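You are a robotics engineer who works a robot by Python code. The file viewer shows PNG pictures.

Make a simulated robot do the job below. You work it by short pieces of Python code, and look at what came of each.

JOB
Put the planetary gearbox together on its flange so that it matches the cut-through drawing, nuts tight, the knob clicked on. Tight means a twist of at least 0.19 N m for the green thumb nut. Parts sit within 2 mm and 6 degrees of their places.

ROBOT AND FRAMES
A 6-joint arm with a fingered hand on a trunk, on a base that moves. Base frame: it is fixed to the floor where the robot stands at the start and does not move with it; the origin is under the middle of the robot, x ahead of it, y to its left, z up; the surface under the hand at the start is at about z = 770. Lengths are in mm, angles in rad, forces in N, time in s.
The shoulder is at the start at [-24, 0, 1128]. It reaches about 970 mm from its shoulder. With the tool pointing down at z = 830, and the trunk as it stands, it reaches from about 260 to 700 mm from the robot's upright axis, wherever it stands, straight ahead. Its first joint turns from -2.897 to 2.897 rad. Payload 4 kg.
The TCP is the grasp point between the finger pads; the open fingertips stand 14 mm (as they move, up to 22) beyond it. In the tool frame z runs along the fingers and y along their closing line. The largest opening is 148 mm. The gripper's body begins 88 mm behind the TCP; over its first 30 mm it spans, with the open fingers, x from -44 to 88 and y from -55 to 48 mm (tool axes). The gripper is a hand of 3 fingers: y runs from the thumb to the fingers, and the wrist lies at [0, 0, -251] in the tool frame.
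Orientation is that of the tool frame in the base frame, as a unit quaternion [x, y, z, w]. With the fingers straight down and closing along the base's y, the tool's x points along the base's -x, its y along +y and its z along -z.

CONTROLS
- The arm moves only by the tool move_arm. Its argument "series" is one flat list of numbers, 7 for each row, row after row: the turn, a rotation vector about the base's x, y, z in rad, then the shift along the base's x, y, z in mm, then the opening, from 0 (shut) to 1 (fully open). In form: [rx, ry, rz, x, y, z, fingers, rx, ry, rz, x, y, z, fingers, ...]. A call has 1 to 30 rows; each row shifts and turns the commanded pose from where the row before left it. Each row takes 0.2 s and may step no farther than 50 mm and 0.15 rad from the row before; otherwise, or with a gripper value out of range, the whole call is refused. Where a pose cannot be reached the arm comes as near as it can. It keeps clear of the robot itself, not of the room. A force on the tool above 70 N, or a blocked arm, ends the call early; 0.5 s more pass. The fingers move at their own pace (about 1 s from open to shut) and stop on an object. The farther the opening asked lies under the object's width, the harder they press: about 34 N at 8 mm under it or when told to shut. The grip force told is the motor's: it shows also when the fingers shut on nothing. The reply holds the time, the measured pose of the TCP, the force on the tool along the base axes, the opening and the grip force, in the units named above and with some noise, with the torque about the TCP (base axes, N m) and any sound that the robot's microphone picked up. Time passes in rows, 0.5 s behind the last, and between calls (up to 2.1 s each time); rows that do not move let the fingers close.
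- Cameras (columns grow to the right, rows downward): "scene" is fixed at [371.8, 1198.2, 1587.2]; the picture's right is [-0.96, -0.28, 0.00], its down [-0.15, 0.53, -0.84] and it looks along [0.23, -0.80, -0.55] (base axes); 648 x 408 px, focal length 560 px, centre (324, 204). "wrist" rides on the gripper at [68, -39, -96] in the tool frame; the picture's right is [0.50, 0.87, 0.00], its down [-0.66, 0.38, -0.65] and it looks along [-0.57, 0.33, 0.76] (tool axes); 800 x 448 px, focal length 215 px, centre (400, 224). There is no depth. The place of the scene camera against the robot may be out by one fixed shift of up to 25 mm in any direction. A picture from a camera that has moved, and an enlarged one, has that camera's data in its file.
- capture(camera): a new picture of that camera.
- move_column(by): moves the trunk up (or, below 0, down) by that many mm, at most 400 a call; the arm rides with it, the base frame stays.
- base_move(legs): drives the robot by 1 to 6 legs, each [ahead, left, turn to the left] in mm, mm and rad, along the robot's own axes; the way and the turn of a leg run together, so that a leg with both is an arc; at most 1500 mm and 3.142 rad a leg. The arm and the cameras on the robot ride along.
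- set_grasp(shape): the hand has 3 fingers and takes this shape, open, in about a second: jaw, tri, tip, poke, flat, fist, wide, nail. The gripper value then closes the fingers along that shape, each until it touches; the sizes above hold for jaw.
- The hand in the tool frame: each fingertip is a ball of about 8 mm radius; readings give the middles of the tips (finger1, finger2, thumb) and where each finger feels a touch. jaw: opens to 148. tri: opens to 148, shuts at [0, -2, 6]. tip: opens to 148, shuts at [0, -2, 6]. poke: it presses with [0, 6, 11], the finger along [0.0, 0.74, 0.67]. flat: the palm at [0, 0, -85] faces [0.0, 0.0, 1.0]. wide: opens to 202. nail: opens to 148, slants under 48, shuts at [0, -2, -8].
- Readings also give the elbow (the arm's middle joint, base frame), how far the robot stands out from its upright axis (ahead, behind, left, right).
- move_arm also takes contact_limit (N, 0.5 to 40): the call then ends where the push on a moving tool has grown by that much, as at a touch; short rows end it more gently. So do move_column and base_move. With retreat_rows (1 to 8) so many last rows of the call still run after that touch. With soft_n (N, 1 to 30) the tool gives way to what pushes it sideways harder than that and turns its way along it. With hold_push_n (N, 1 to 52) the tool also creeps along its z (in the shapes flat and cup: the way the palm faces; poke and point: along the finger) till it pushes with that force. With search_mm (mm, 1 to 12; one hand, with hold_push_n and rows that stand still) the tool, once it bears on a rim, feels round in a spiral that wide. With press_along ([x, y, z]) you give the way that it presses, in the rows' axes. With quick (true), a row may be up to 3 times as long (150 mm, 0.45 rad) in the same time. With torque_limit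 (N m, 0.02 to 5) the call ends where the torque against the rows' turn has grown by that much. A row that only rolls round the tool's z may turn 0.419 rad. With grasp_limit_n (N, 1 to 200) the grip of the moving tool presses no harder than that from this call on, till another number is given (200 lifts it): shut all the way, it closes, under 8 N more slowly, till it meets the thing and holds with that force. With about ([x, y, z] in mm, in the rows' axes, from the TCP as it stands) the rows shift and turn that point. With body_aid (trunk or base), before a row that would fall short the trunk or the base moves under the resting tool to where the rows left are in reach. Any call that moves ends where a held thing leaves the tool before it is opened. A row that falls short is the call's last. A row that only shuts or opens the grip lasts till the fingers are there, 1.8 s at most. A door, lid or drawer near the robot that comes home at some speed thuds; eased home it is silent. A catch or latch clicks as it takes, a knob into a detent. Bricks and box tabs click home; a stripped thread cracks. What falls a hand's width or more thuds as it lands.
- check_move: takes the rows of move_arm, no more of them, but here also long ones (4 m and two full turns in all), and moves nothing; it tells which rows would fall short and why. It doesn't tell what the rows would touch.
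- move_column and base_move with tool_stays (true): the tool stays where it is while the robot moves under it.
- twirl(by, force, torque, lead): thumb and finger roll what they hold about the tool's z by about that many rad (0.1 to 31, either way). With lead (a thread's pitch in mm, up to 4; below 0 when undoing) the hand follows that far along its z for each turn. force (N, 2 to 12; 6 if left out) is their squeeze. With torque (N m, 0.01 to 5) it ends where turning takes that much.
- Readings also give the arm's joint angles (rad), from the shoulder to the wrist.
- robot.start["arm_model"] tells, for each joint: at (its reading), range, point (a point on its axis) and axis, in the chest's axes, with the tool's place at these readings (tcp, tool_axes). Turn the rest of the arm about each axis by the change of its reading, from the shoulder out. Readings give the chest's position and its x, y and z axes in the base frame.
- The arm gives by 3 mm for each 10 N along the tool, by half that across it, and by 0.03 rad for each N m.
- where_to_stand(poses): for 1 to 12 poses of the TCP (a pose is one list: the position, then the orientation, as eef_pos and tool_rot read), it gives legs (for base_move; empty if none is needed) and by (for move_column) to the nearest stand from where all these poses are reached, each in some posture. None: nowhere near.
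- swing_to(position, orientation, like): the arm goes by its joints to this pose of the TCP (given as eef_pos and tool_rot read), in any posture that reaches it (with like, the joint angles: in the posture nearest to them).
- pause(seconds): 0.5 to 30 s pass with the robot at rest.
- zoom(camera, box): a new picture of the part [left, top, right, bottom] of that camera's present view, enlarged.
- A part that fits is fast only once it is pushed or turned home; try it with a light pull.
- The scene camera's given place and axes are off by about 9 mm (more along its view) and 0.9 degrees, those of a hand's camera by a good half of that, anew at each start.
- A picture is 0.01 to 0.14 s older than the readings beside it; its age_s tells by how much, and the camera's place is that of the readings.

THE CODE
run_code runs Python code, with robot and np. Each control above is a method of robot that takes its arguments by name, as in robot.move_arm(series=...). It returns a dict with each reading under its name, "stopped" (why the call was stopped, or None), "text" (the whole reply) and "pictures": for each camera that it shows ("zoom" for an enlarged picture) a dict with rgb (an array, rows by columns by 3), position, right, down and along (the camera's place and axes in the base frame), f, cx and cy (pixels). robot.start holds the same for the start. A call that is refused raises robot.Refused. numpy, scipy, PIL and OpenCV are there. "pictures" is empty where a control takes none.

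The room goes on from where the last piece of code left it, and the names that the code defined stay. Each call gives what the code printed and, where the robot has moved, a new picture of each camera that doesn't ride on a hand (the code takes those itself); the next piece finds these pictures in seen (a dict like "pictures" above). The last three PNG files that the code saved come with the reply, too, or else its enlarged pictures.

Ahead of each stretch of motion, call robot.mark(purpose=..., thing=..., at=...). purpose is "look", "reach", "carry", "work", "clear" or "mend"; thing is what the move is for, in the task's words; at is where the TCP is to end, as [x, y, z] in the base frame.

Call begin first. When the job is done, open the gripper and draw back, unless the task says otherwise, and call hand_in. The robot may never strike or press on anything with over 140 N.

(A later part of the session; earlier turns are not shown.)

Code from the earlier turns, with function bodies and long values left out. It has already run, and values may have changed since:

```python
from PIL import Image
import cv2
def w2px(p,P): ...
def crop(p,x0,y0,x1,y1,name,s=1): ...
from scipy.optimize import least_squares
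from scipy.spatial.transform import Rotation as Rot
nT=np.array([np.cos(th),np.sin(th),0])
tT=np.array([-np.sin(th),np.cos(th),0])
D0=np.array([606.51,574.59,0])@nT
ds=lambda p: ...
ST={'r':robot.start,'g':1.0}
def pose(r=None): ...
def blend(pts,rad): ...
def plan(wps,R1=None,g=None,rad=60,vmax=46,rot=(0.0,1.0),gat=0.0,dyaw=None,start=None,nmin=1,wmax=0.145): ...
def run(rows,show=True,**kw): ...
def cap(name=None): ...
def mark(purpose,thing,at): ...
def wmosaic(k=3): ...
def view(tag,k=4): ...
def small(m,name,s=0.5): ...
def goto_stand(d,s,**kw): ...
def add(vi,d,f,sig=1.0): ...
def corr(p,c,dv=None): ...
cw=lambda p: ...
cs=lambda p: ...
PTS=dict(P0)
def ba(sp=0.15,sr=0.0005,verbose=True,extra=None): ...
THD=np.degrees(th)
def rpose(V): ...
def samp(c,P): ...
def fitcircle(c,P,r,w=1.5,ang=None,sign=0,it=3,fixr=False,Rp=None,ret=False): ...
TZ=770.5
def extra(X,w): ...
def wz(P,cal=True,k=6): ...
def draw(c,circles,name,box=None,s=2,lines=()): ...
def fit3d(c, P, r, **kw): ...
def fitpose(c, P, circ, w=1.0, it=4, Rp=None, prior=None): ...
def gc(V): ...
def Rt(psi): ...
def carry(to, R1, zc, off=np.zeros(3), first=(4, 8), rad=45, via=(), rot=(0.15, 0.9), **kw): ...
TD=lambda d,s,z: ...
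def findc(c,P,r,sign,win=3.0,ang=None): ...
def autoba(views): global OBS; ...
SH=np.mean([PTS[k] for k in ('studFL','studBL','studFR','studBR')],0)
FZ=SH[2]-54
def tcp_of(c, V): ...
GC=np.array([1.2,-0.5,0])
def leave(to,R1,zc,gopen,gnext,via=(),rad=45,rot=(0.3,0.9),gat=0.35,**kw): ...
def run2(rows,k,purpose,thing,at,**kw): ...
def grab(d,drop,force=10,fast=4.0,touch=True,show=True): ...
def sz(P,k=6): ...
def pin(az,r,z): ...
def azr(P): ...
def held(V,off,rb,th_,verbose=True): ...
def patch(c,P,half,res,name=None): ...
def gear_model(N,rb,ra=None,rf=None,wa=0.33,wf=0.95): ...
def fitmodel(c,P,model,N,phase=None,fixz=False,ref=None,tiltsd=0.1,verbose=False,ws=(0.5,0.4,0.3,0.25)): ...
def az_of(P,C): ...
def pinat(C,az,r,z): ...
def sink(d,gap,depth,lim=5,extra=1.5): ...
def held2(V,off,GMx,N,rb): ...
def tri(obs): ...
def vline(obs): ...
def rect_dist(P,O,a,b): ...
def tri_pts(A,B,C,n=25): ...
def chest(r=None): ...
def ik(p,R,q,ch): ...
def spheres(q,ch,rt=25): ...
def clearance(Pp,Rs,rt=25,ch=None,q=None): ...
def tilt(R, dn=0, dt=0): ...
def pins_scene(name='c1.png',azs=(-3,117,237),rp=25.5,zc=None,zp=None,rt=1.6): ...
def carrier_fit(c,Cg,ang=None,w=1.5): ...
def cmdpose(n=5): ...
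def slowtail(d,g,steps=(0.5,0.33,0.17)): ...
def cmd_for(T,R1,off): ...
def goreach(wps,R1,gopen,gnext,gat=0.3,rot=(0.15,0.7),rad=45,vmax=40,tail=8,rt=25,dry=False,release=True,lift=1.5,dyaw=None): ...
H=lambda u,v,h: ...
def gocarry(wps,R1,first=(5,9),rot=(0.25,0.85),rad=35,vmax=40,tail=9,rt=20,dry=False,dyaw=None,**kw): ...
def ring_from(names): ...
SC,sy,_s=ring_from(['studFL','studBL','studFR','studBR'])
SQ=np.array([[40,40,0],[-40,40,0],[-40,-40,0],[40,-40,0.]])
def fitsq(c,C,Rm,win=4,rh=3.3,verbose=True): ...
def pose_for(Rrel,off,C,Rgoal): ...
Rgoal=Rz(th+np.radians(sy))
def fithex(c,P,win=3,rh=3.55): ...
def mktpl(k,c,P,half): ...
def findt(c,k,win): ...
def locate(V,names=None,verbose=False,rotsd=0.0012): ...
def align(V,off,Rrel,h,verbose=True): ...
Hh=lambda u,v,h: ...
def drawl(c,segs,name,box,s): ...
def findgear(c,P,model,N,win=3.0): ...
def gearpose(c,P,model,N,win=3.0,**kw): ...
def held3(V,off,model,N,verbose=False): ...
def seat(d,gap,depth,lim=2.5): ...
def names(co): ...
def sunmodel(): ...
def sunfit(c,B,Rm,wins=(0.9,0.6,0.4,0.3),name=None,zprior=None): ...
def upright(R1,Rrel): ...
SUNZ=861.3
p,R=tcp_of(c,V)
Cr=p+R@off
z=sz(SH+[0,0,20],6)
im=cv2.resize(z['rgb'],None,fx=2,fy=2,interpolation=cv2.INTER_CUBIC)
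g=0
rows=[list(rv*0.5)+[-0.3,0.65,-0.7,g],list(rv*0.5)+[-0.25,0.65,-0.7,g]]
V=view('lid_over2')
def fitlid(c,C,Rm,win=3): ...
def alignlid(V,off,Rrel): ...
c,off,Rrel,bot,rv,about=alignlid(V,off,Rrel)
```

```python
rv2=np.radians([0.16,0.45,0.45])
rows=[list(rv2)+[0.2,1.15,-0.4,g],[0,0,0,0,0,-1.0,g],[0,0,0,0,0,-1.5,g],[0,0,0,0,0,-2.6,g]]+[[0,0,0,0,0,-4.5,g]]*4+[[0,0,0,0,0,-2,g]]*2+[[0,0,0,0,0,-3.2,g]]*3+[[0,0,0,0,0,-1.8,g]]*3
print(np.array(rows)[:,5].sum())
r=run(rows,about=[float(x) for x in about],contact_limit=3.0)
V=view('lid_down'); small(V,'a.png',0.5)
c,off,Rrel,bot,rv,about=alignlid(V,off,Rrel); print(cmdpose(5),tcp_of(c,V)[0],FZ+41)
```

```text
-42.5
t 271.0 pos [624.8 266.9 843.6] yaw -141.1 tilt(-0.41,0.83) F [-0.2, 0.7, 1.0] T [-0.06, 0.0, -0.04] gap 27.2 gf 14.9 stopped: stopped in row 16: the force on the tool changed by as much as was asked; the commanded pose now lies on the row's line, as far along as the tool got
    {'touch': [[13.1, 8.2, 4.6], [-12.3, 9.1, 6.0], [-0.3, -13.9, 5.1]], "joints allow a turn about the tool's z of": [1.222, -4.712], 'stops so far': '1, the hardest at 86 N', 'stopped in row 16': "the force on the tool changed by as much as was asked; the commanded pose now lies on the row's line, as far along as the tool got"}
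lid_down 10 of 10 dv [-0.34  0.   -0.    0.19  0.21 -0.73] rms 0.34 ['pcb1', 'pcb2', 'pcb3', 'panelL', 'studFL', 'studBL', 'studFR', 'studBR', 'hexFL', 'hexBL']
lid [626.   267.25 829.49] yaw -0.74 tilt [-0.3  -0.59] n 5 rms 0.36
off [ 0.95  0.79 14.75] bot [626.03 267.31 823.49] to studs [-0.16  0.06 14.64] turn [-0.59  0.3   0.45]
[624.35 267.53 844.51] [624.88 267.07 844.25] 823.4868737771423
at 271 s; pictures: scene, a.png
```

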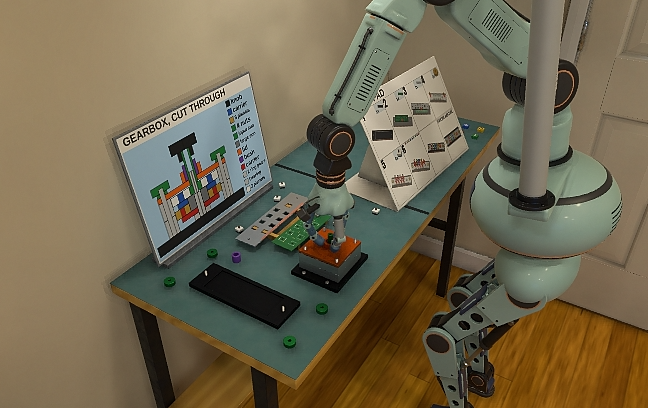

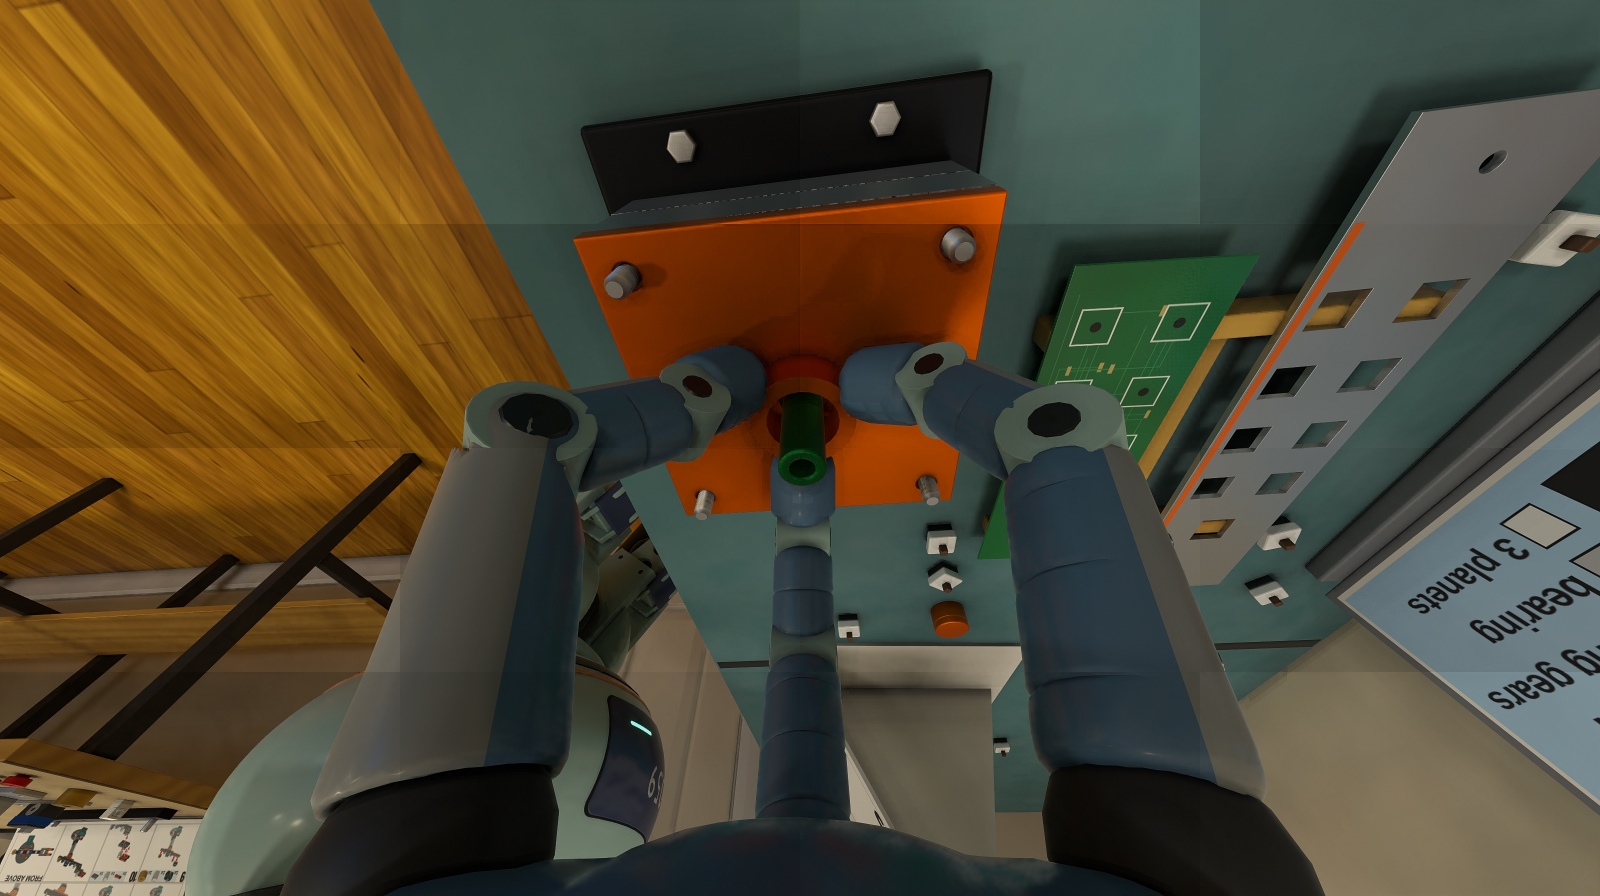

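```python
z=sz(SH,6); Image.fromarray(cv2.resize(z['rgb'],None,fx=2,fy=2,interpolation=cv2.INTER_CUBIC)).save('a.png')
z=sz(TD(200,590,780),2.2)
# top view in table axes: d up, s to the left
dd,ss=np.meshgrid(np.arange(450,-10,-0.5),np.arange(740,330,-0.5),indexing='ij')
Pq=nT*(D0+dd[...,None])+tT*ss[...,None]+np.array([0,0,782.])
im=samp(z,Pq).astype(np.uint8).copy()
for k in ('bush','nutA','nutB','nutC','nutD'):
    a_,b_=ds(PTS[k]); cv2.circle(im,(int((740-b_)*2),int((450-a_)*2)),3,(255,0,255),-1)
for a_ in range(0,450,50): cv2.putText(im,str(a_),(2,int((450-a_)*2)),0,0.4,(255,255,0))
for b_ in range(350,750,50): cv2.putText(im,str(b_),(int((740-b_)*2),12),0,0.4,(255,255,0))
Image.fromarray(im).save('b.png')
z=sz(PTS['bush'],5); Image.fromarray(cv2.resize(z['rgb'],None,fx=2,fy=2,interpolation=cv2.INTER_CUBIC)).save('c.png')
ch=chest(); qn=np.array(ST['r']['joint angles'])
for shift in (0,231):
    ch2=(ch[0]+tT*shift,ch[1]); print('stand s',14+shift)
    for nm,P_ in [('bush',np.r_[PTS['bush'][:2],790])]+[(k,np.r_[PTS[k][:2],787]) for k in ('nutA','nutB','nutC','nutD')]+[('knob',TD(420,-55,794))]+[(k,np.r_[PTS[k][:2],845]) for k in ('studFR','studFL','studBR','studBL','shaft')]+[('shaftHi',np.r_[SH[:2],885])]:
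        qq,e=ik(P_,Rt(-130),qn,ch2); print('  ',nm,np.round(qq,2),round(e,1))
```

```text
stand s 14
   bush [-0.8   1.26  0.    0.73 -0.11  1.07  1.54] 0.0
   nutA [-1.16  0.98  0.    1.44 -0.19  0.67  2.  ] 0.0
   nutB [-1.22  1.27  0.    0.81 -0.14  1.02  1.98] 0.0
   nutC [-0.77  1.5   0.    0.21 -0.09  1.27  1.47] 11.1
   nutD [-0.86  1.52  0.    0.21 -0.1   1.03  1.57] 53.2
   knob [0.11 0.96 0.   1.3  0.02 0.76 0.57] 0.0
   studFR [-0.98  0.61  0.    2.04 -0.26  0.44  1.9 ] 0.0
   studFL [-1.06  0.72  0.    1.78 -0.21  0.58  1.92] 0.0
   studBR [-0.84  0.67  0.    1.86 -0.19  0.54  1.69] 0.0
   studBL [-0.94  0.79  0.    1.61 -0.17  0.68  1.76] 0.0
   shaft [-0.96  0.69  0.    1.83 -0.2   0.55  1.81] 0.0
   shaftHi [-0.96  0.61  0.    1.84 -0.18  0.63  1.8 ] 0.0
stand s 245
   bush [-0.51  0.86  0.    1.59 -0.11  0.58  1.29] 0.0
   nutA [-0.92  0.69  0.    2.21 -0.55  0.2   2.14] 0.0
   nutB [-1.04  0.8   0.    1.89 -0.29  0.4   1.99] 0.0
   nutC [-0.49  0.98  0.    1.31 -0.09  0.74  1.24] 0.0
   nutD [-0.64  1.22  0.    0.8  -0.09  1.03  1.37] 0.0
   knob [0.45 1.16 0.   0.86 0.07 1.   0.21] 0.0
   studFR [-0.5   0.4   0.    2.55 -0.63  0.11  1.81] 0.0
   studFL [-0.71  0.45  0.    2.41 -0.43  0.21  1.82] 0.0
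   studBR [-0.39  0.45  0.    2.32 -0.2   0.25  1.28] 0.0
   studBL [-0.58  0.51  0.    2.2  -0.22  0.33  1.48] 0.0
   shaft [-0.55  0.45  0.    2.38 -0.32  0.22  1.55] 0.0
   shaftHi [-0.56  0.33  0.    2.38 -0.21  0.33  1.44] 0.0
at 271 s; pictures: a.png, b.png, c.png
```

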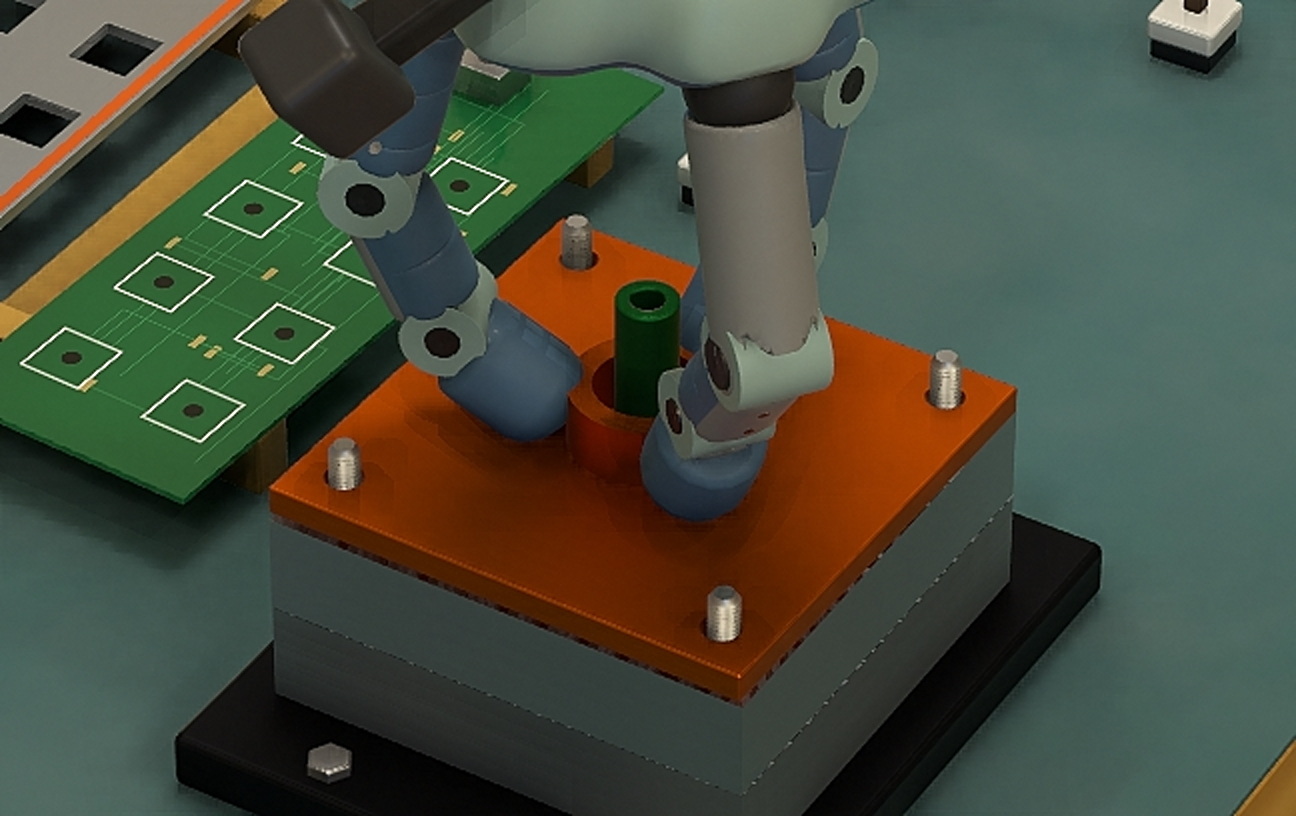

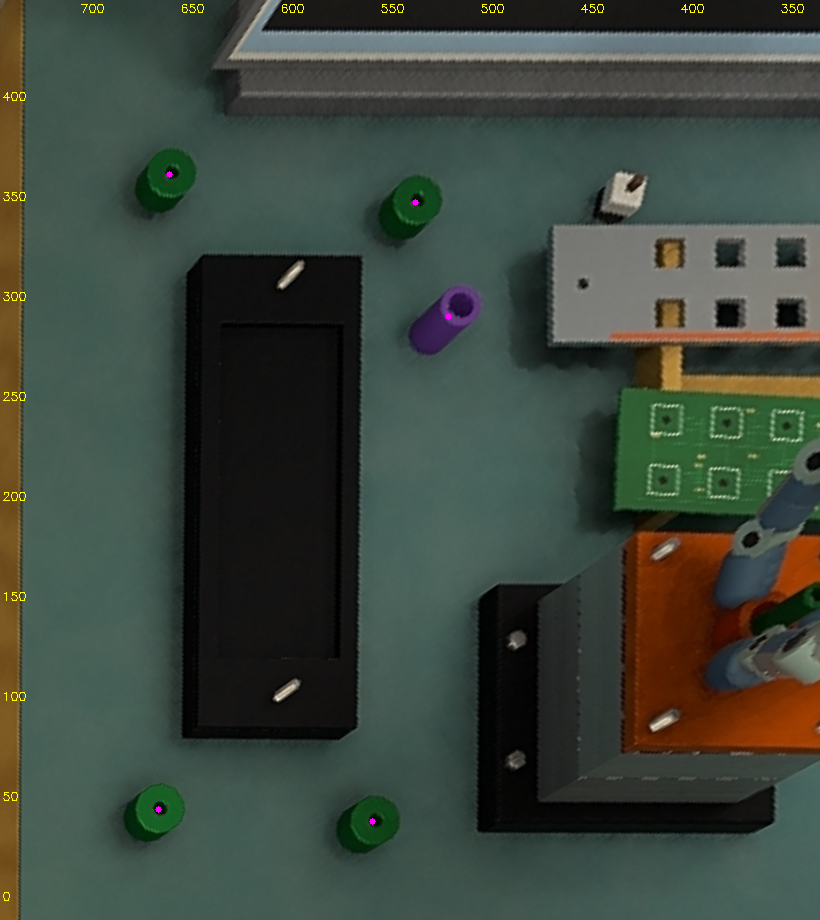

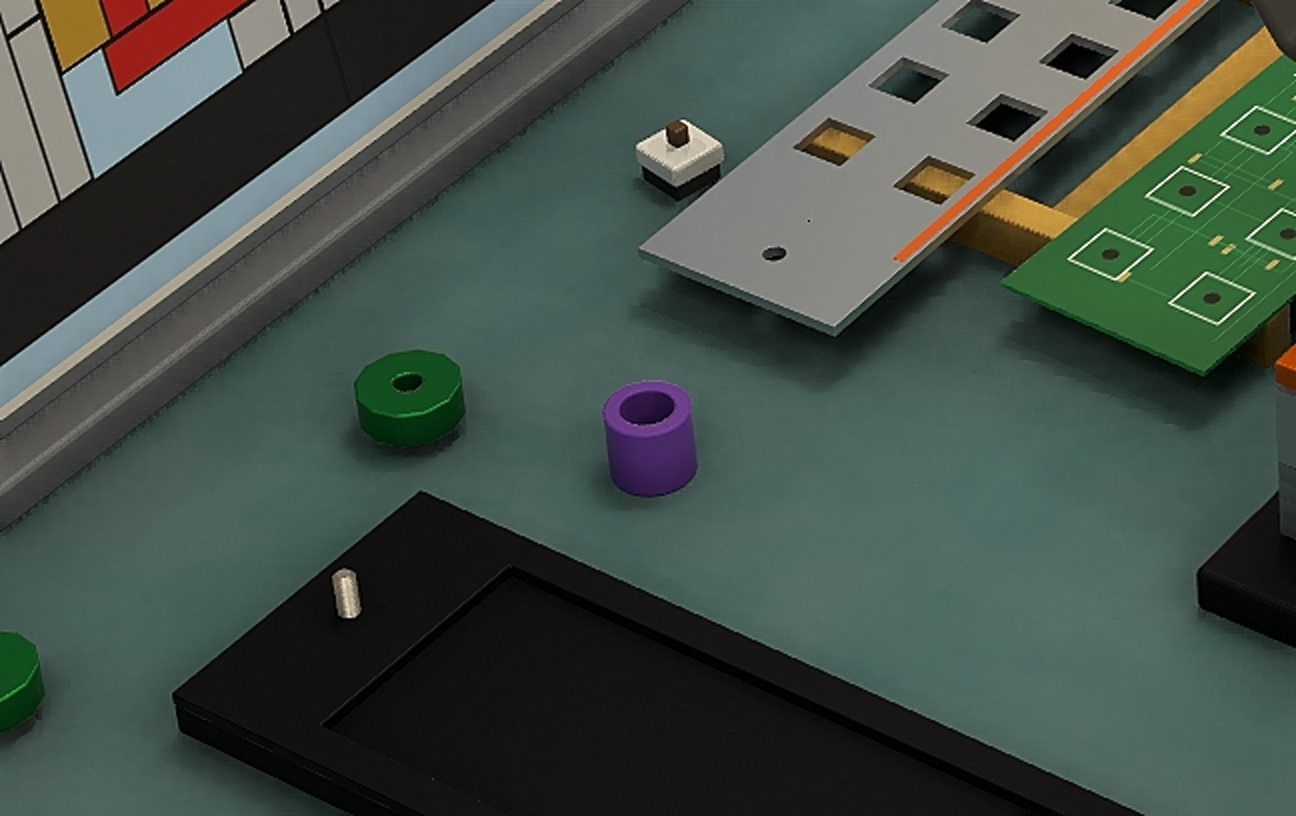

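```python
BU=np.r_[PTS['bush'][:2],TZ+18]; R1=Rt(-135)
tgt=BU-R1@GC; tgt[2]=810
wps=[[897],np.r_[tgt[:2],880],tgt]
al=goreach(wps,R1,40,32,gat=0.4,rot=(0.25,0.8),rad=32,rt=28,vmax=40,dry=True)
print(robot.check_move(series=[float(x) for x in np.array(al).ravel()])['text'][:200])
mark('clear','lid',pose()[0])
r=run(al[:1]); print(r['fingertips'])
if not r['stopped']:
    mark('reach','bush',tgt)
    r=run(al[1:])
V=view('bush_pre'); small(V,'a.png',0.5)
c=cw(V); f=findc(c,BU,6.3,0,win=5); print(f); 
bp=fitpose(c,f[0],[(6.3,0,None),(9.7,0,None)],w=0.8); print(bp,bp[0]-gc(V))
z=sz(SH,6); im=cv2.resize(z['rgb'],None,fx=2,fy=2,interpolation=cv2.INTER_CUBIC)
for sx,sy_ in ((1,1),(1,-1),(-1,1),(-1,-1)):
  for h in (41,47):
    u=w2px(z,np.r_[SC[:2],FZ+h]+Rgoal@[50*sx,50*sy_,0])*2; cv2.circle(im,(int(u[0]),int(u[1])),2,(255,0,255),-1)
Image.fromarray(im).save('c.png')
```

```text
{'card': (196.1, 'upper', 12), 'gusset': (233.1, 'upper', 12), 'wall': (130.6, 'finger', 9), 'board': (75.5, 'finger', 12)} ikerr 0.0 q min [-0.96  0.62  0.    0.77 -0.17  0.54  1.63] max [-0.81  1.21  0.    1.84 -0.1   1.12  1.71]
15 [(97.6, 421.5, 846), (97.6, 421.5, 857), (100.2, 422.8, 881), (127.5, 435.9, 894), (159.5, 451.3, 892), (191.5, 466.6, 889), (223.5, 482.0, 886), (255.5, 497.3, 883), (284.8, 511.4, 872), (291.3, 514.5, 843), (291.3, 514.5, 825), (291.3, 514.5, 818)]
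every row is in reach
fingertips at the last pose, as now bent (base frame): [[855.0, 305.0, 805.0], [826.0, 289.0, 805.0], [826.0, 323.0, 805.0]]
t 272.3 pos [624.6 266.7 843.9] yaw -141.1 tilt(-0.41,0.83) F [-1.1, -0.6, 1.7] T [0.0, -0.03, -0.04] gap 44.3 gf 0.1 stopped: None
    {'mean force': [-0.1, 0.01, 1.29], 'touch': [[24.2, 16.2, 15.1], None, None], "joints allow a turn about the tool's z of": [1.222, -4.712], 'stops so far': '1, the hardest at 86 N'}
[[25.4, 14.9, 5.1], [-26.1, 16.5, 4.8], [0.1, -28.4, 5.1]]
t 275.6 pos [835.2 306.9 808.7] yaw -150.3 tilt(0.28,-0.16) F [-0.8, -0.7, -0.6] T [-0.04, 0.0, 0.01] gap 31.7 gf 0.1 stopped: None
    {"joints allow a turn about the tool's z of": [1.396, -4.538], 'stops so far': '1, the hardest at 86 N'}
(array([836.85, 306.98, 788.5 ]), 6.24, 0.68, 0.037)
(array([837.23, 307.8 , 790.44]), array([-1.54, -0.48]), 0.47) [ -0.69  -0.02 -19.93]
at 276 s; pictures: scene, a.png, c.png
```

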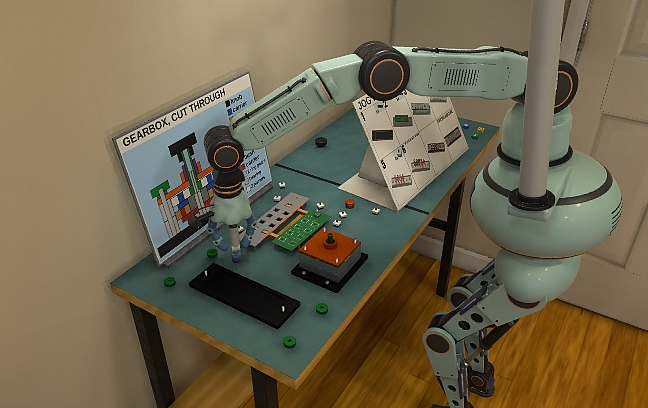

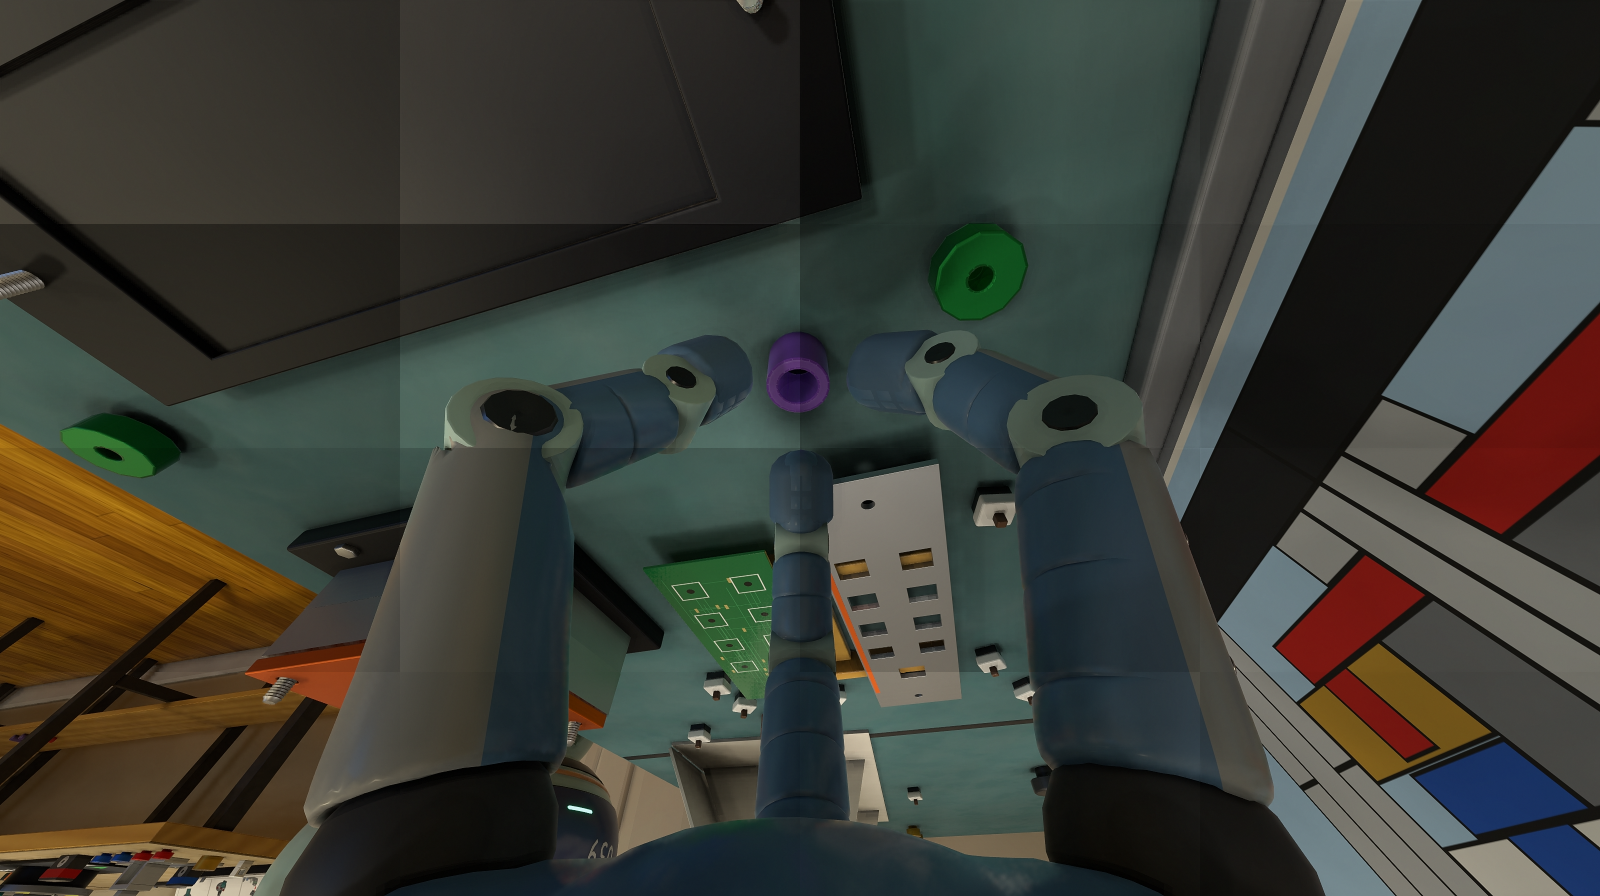

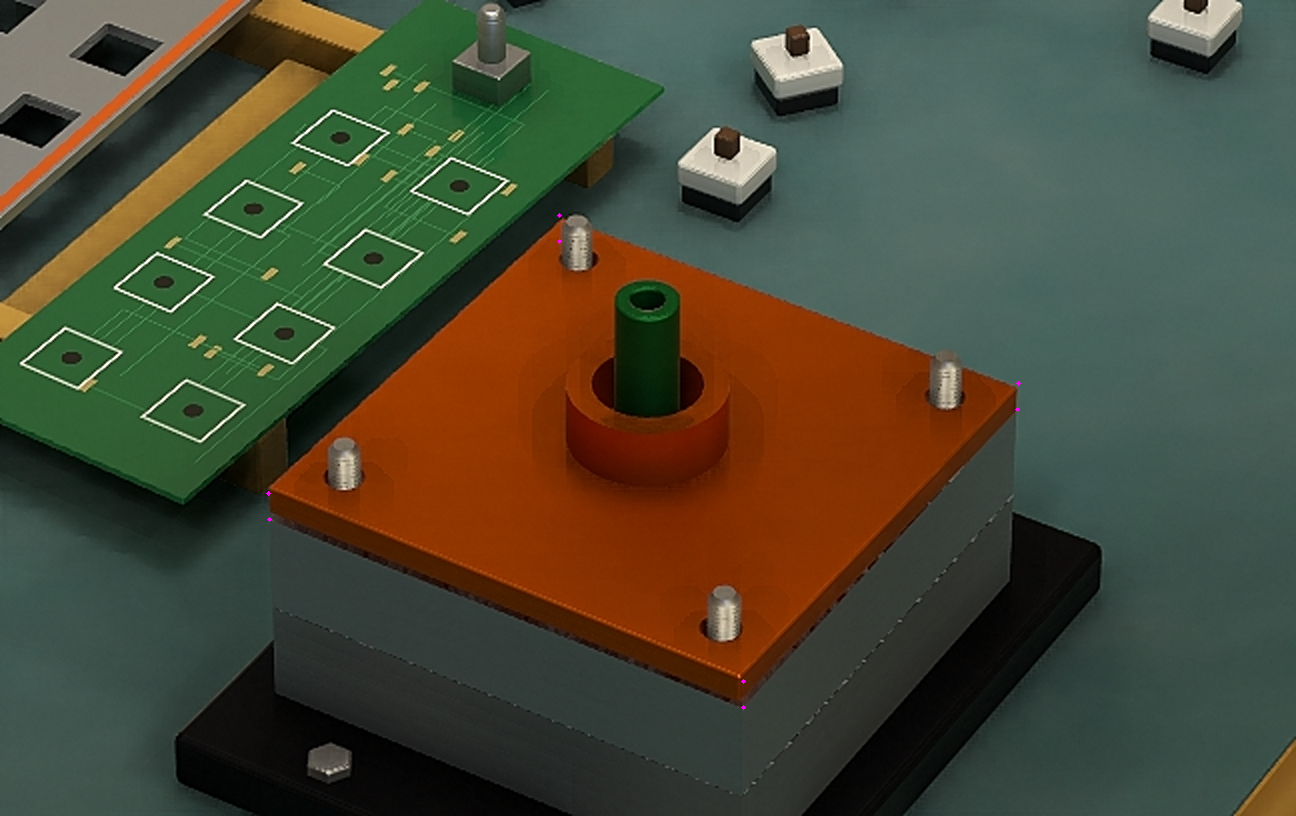

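```python
for r0 in (6.2,6.6,9.5,10):
    print(r0,fitcircle(c,f[0],r0,w=0.3,it=2))
print(fitcircle(c,f[0]-[0,0,18],10,w=0.5,it=2,ang=np.arange(0,120,3.)))
print(rpose(V)[0],gc(V),cmdpose(3))
crop(V,1500,630,1700,850,'a.png',5)
z=sz(np.r_[SC[:2],FZ+41]+Rgoal@[-50,50,0],6); crop(z,220,130,430,270,'b.png',6)
```

```text
6.2 (array([836.84, 307.  , 788.5 ]), 6.23, 0.73)
6.6 (array([836.62, 306.72, 788.5 ]), 6.53, 0.62)
9.5 (array([836.87, 306.98, 788.5 ]), 9.33, 0.68)
10 (array([836.91, 307.03, 788.5 ]), 10.07, 0.8)
(array([836.94, 307.14, 770.5 ]), 9.74, 1.0)
[837.12 306.79 810.37] [837.92 307.82 810.37] [835.31 306.69 809.87]
at 276 s; pictures: scene, a.png, b.png
```

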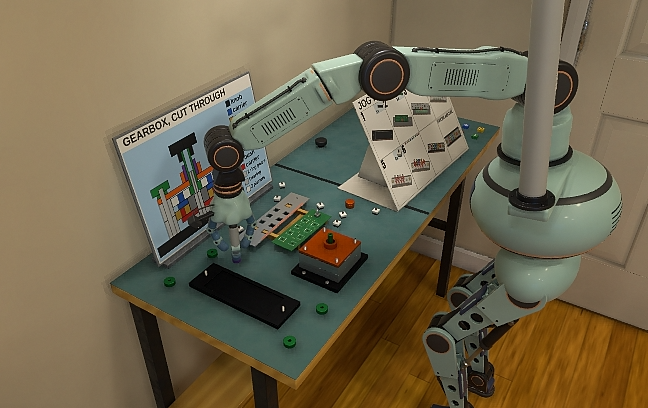

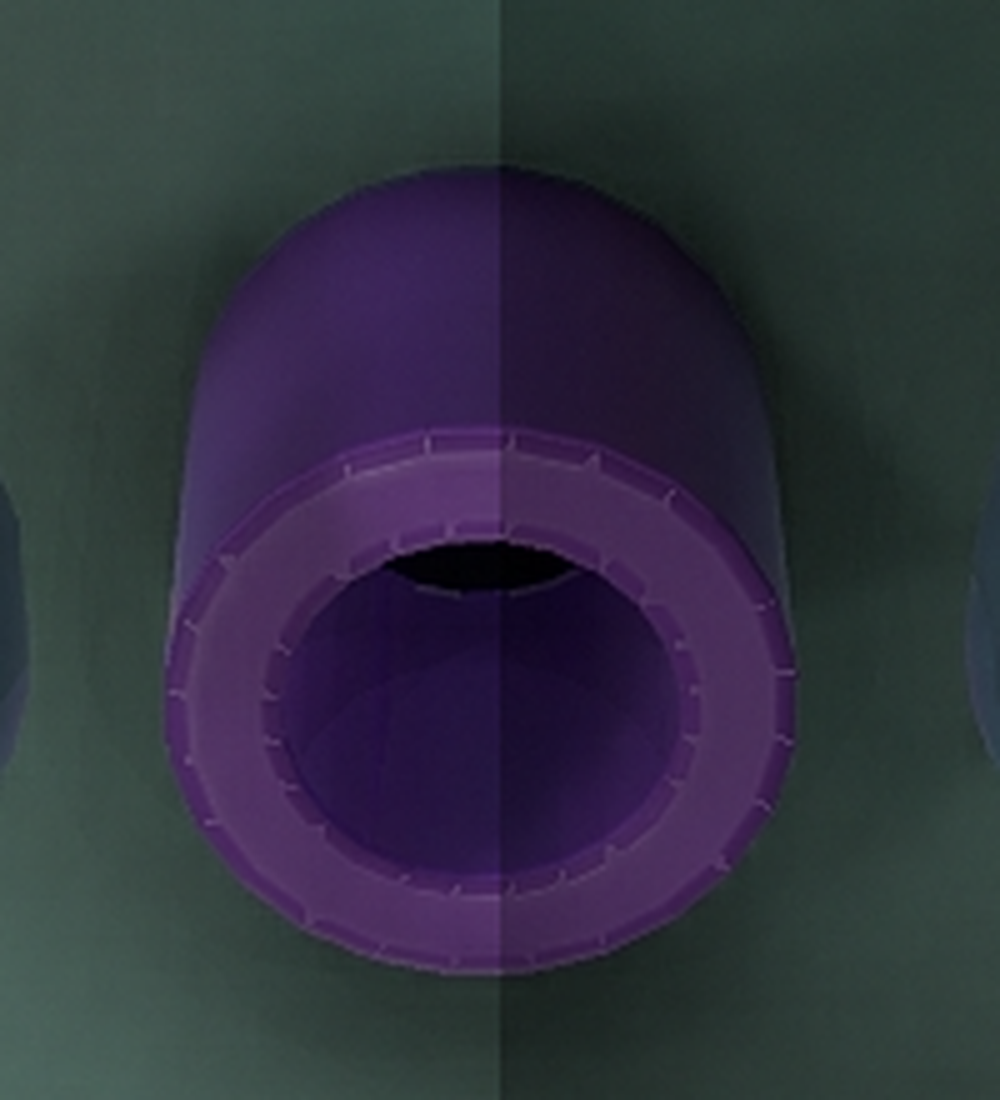

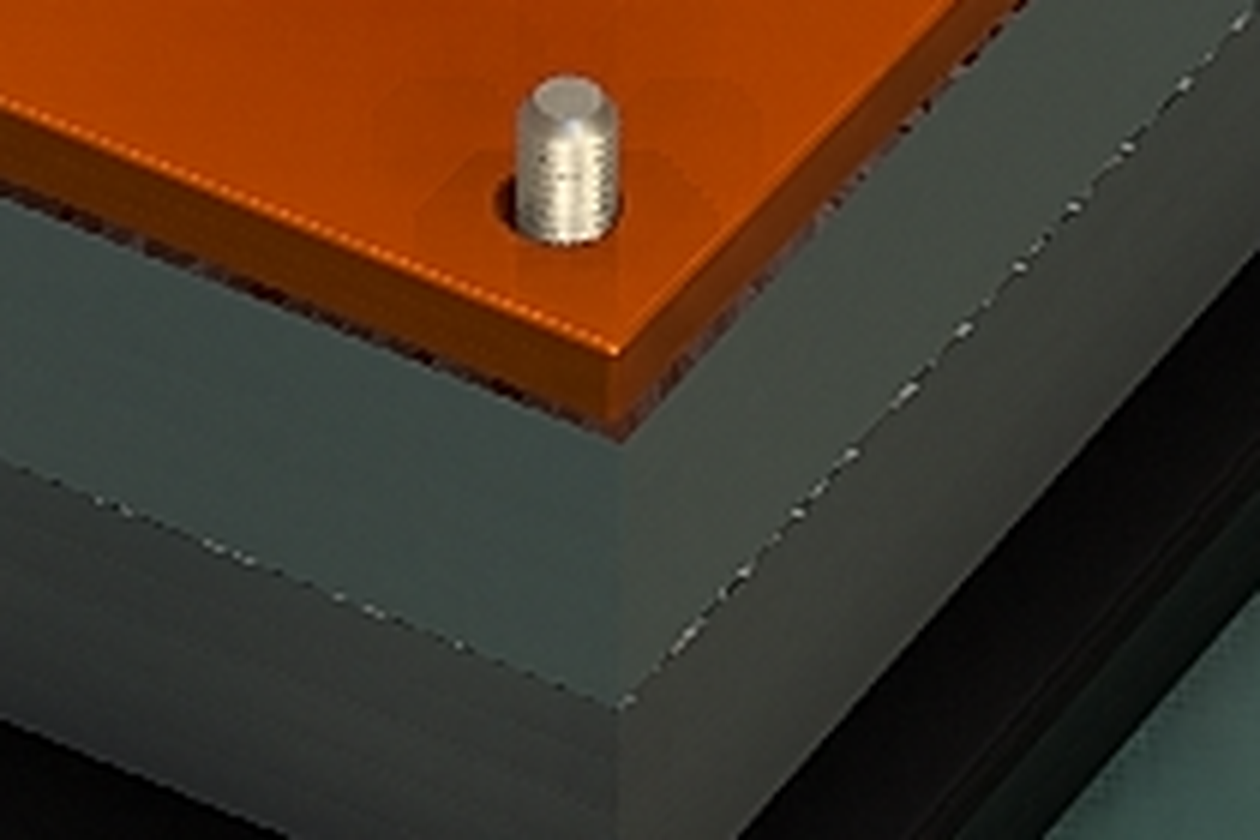

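```python
g=ST['g']
mark('reach','bush',[834.5,306,791])
r=run(slowtail([-0.7,-0.6,-19.0],g,(0.3,0.35,0.23,0.12)))
r=run([[0,0,0,0,0,0,0]],grasp_limit_n=12)
if r['grasp_force']<8: r=run([[0,0,0,0,0,0,0]]*2)
V=view('bush_grip'); crop(V,1400,600,1800,1000,'a.png',2.5)
c=cw(V); p,R=rpose(V); f=findc(c,p+R@[1.2,-0.3,2.3],6.25,0,win=3); print(f)
BUC=[(6.25,-0.3,None),(10.0,-0.4,None),(10.0,-17.5,np.arange(15,105,3.))]
bp=fitpose(c,f[0],BUC,w=0.5); print(bp,R.T@(bp[0]-p))
```

```text
t 276.6 pos [836.3 304.2 791.4] yaw -150.3 tilt(0.28,-0.16) F [-0.5, -0.4, 0.1] T [-0.01, 0.0, 0.0] gap 31.7 gf 0.0 stopped: None
    {"joints allow a turn about the tool's z of": [1.396, -4.538], 'stops so far': '1, the hardest at 86 N'}
t 278.1 pos [836.3 304.3 790.9] yaw -150.3 tilt(0.28,-0.16) F [-0.1, -0.3, -0.2] T [-0.02, -0.04, 0.02] gap 15.6 gf 12.0 stopped: None
    {'mean force': [-0.01, -0.05, 0.11], 'touch': [[9.6, 4.5, 4.8], [-7.1, 6.0, 5.1], [1.2, -8.3, 5.4]], "joints allow a turn about the tool's z of": [1.396, -4.538], 'stops so far': '1, the hardest at 86 N'}
(array([837.57, 305.72, 788.37]), 6.3, 0.88, 0.033)
(array([837.68, 305.94, 789.08]), array([1.5 , 1.77]), 0.72) [2.44 0.71 1.6 ]
at 278 s; pictures: scene, a.png
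```

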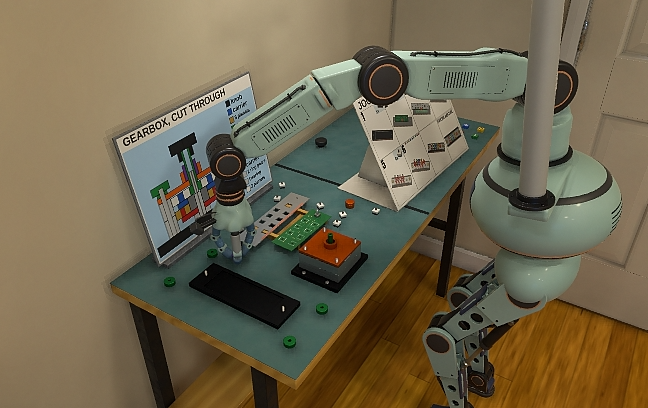

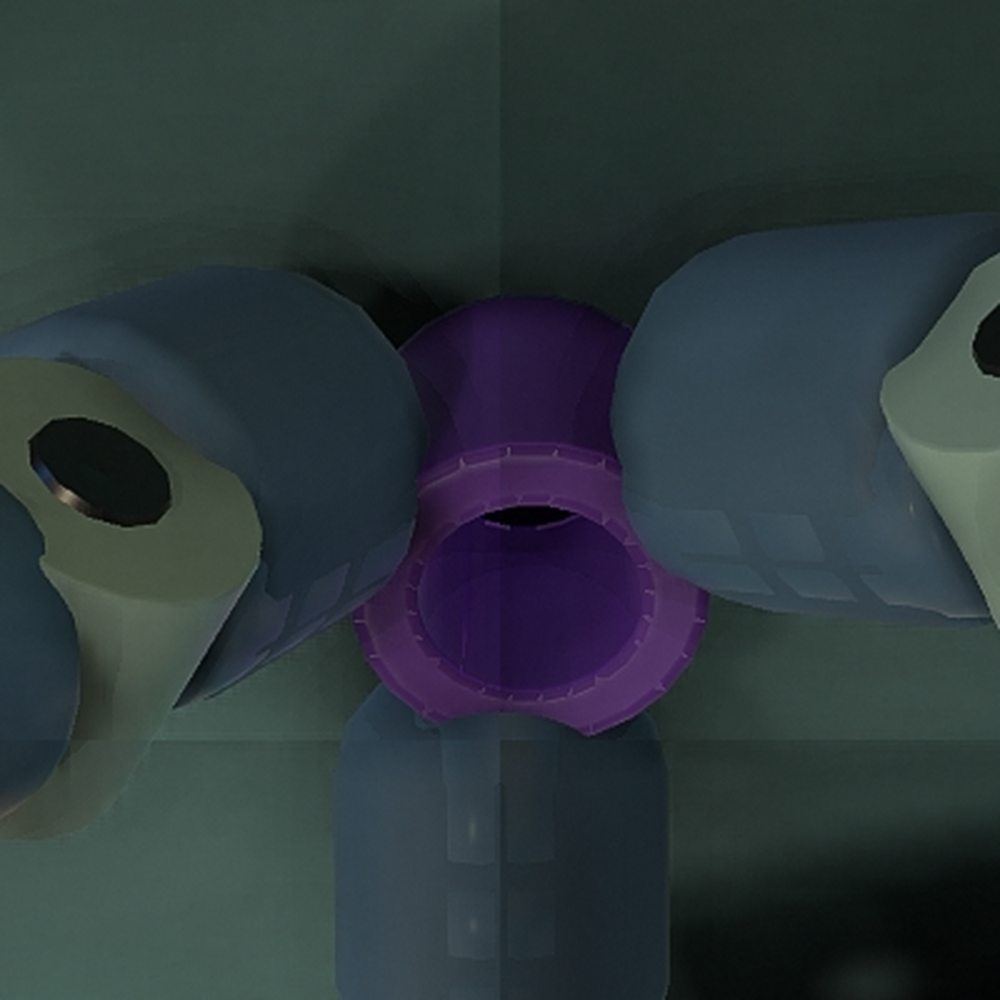

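```python
def bushfit(c,top,R,n0=None):
    v=c['position']-top; A=np.degrees(np.arctan2(v[1],v[0]))
    circ=[(6.25,-0.3,None),(10.0,-0.4,np.r_[np.arange(A-22,A+22,2.),np.arange(A+95,A+145,2.),np.arange(A+215,A+265,2.)]),(10.0,-17.5,np.arange(A-35,A+35,1.5)),(6.25,-17.6,np.arange(A+162,A+198,2.))]
    bp=fitpose(c,top,circ,w=0.6,it=5,Rp=n0); n=np.r_[np.radians(bp[1]),1]; n/=np.linalg.norm(n); print('bush',bp); return bp[0],n
top,n=bushfit(c,bp[0],R); off=R.T@(top-p); nrel=R.T@n; print(off)
R1=Rt(-135)
tgt=np.array([SH[0],SH[1],SUNZ+3+18])-R1@off-np.array([0.6,-0.2,0]); print(tgt)
wps=[[860],TD(200,470,897),[tgt[0],tgt[1],900],tgt]
al=gocarry(wps,R1,rot=(0.3,0.85),vmax=38,tail=6,rad=25,rt=20,dry=True)
mark('carry','bush',[tgt[0],tgt[1],855])
r=run(al)
V=view('bush_over'); small(V,'a.png',0.5); crop(V,1400,600,1800,1000,'b.png',2.5)
c,good=locate(V,verbose=True); p,R=tcp_of(c,V); print(p,cmdpose(5))
f=findc(c,p+R@off,6.25,0,win=2); top,n=bushfit(c,f[0],R); off=R.T@(top-p); bot=top-18*n; print(off,bot,'to sun',np.r_[SH[:2],SUNZ]-bot)
```

```text
bush (array([837.67, 305.89, 788.99]), array([1.27, 1.68]), 0.78)
[2.41 0.75 1.69]
[622.82 267.02 883.99]
{'card': (196.5, 'upper', 0), 'gusset': (233.5, 'upper', 0), 'wall': (131.9, 'finger', 1), 'board': (76.0, 'finger', 0)} ikerr 0.0 q min [-0.97  0.59  0.    0.78 -0.18  0.62  1.64] max [-0.81  1.21  0.    1.85 -0.11  1.1   1.89]
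15 [(290.1, 513.9, 805), (290.1, 513.9, 817), (289.7, 513.7, 842), (269.8, 504.0, 868), (239.1, 489.0, 881), (208.2, 474.0, 893), (175.7, 458.4, 898), (142.9, 442.8, 899), (114.9, 429.5, 899), (98.5, 421.6, 896), (96.1, 420.5, 890)]
t 281.4 pos [623.3 267.1 883.9] yaw -150.3 tilt(-0.42,0.24) F [0.3, -0.4, -0.4] T [-0.02, 0.02, 0.01] gap 14.9 gf 12.3 stopped: None
    {'touch': [[10.1, 5.3, 4.5], [-6.5, 6.5, 4.8], [1.0, -7.7, 4.3]], "joints allow a turn about the tool's z of": [1.047, -4.887], 'stops so far': '1, the hardest at 86 N'}
bush_over 12 of 12 dv [-1.25 -0.47  0.33  0.56 -0.24 -0.1 ] rms 0.22 ['pcb1', 'pcb2', 'pcb3', 'pcb4', 'pcb5', 'pcb7', 'panelR', 'studFL', 'studBL', 'studFR', 'hexFL', 'hexBL']
[623.69 267.73 883.98] [622.86 267.04 884.28]
bush (array([626.79, 267.77, 882.44]), array([1.62, 0.05]), 0.85)
[2.73 1.5  1.51] [626.29 267.76 864.45] to sun [-0.41 -0.39 -3.15]
at 281 s; pictures: scene, a.png, b.png
```

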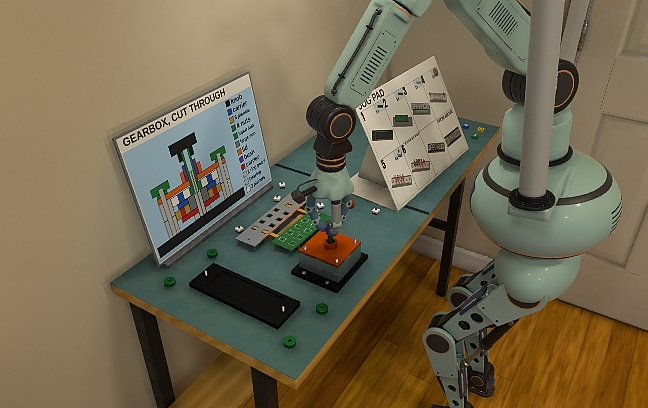

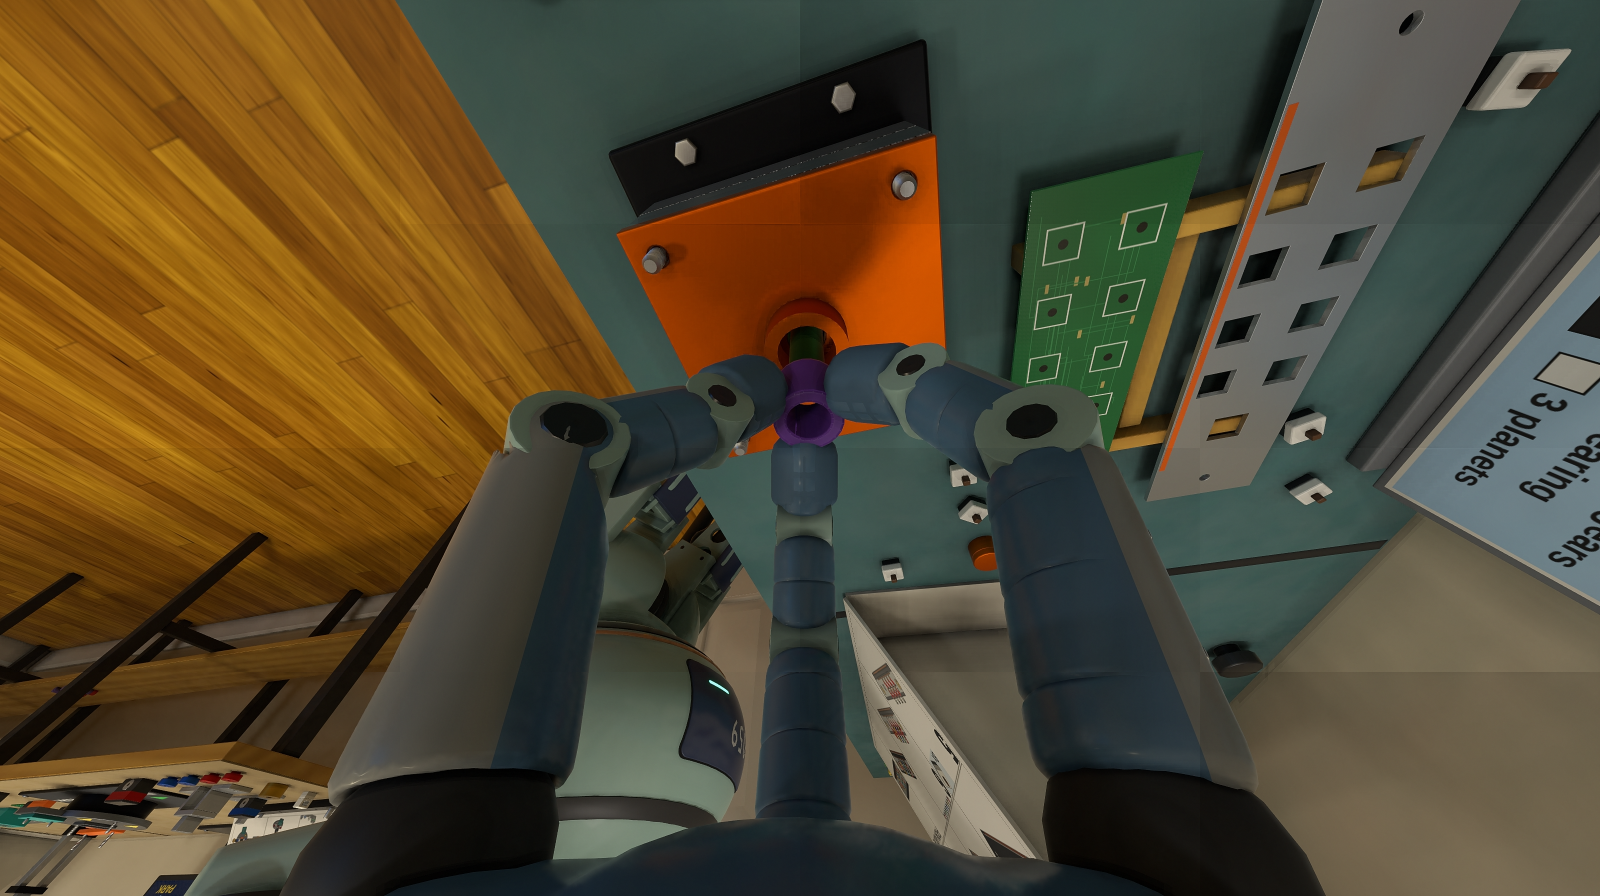

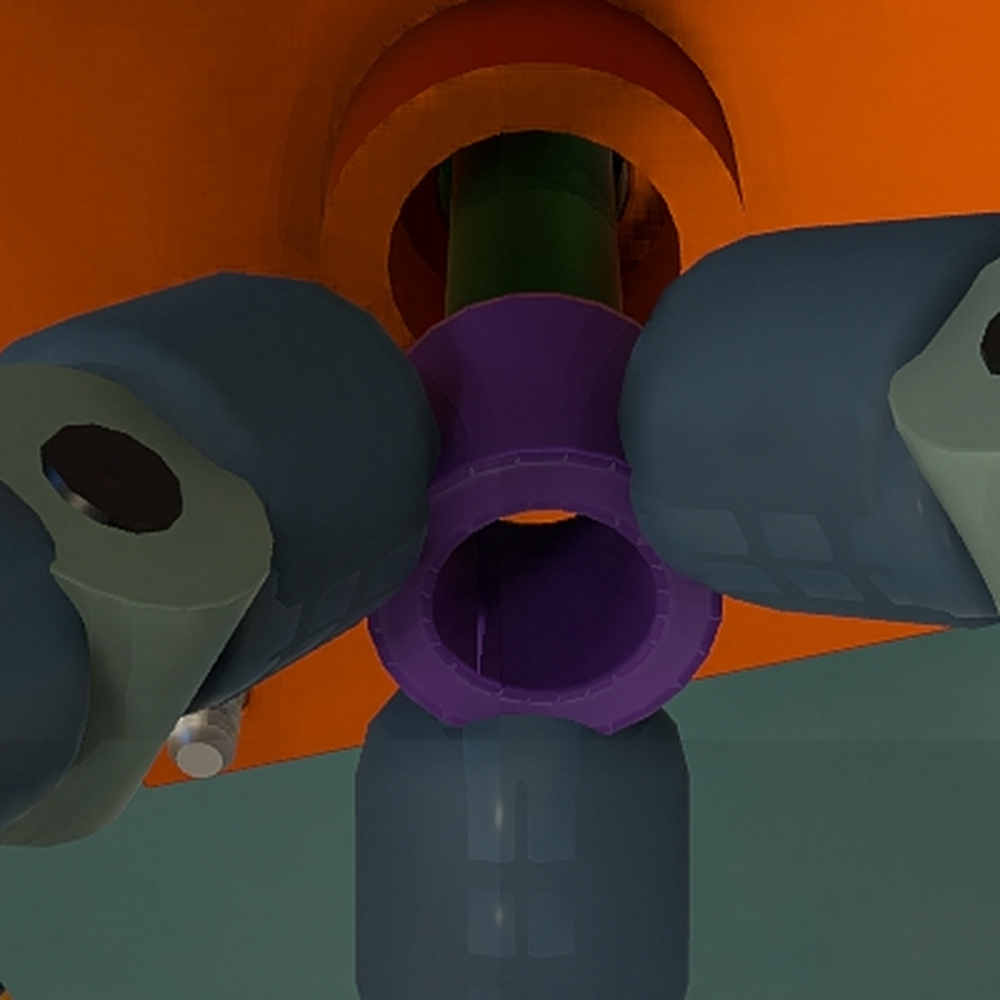

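```python
g=0; rv=np.cross(n,[0,0,1]); about=bot-p
rows=[list(rv)+[-0.4,-0.35,-1.3,g],[0,0,0,0,0,-1.1,g],[0,0,0,0,0,-1.4,g],[0,0,0,0,0,-2.4,g]]+[[0,0,0,0,0,-3.8,g]]*4+[[0,0,0,0,0,-2.1,g]]*3
print(np.array(rows)[:,5].sum())
r=run(rows,about=[float(x) for x in about],contact_limit=3.0)
V=view('bush_down'); small(V,'a.png',0.5); crop(V,1400,600,1800,1100,'b.png',2)
c,good=locate(V,verbose=True); p,R=tcp_of(c,V); print(p)
f=findc(c,p+R@off,10,0,win=2); print(f)
```

```text
-27.700000000000003
t 282.9 pos [622.6 266.4 880.9] yaw -150.0 tilt(1.47,0.28) F [-0.2, 0.8, 0.7] T [0.02, 0.01, 0.01] gap 15.5 gf 12.1 stopped: stopped in row 5: the force on the tool changed by as much as was asked; the commanded pose now lies on the row's line, as far along as the tool got
    {'touch': [[10.4, 6.1, 5.0], [-6.9, 5.7, 5.0], [0.8, -8.2, 5.0]], "joints allow a turn about the tool's z of": [1.047, -4.887], 'stops so far': '1, the hardest at 86 N', 'stopped in row 5': "the force on the tool changed by as much as was asked; the commanded pose now lies on the row's line, as far along as the tool got"}
bush_down 12 of 13 dv [-0.35 -0.81  1.13  0.24 -0.13 -0.3 ] rms 0.25 ['pcb1', 'pcb2', 'pcb3', 'pcb4', 'pcb5', 'panelL', 'panelR', 'studFL', 'studBL', 'studFR', 'hexFL', 'hexBL']
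[623.07 266.23 880.97]
(array([626.2 , 266.23, 879.53]), 9.96, 0.73, 0.024)
at 283 s; pictures: scene, a.png, b.png
```

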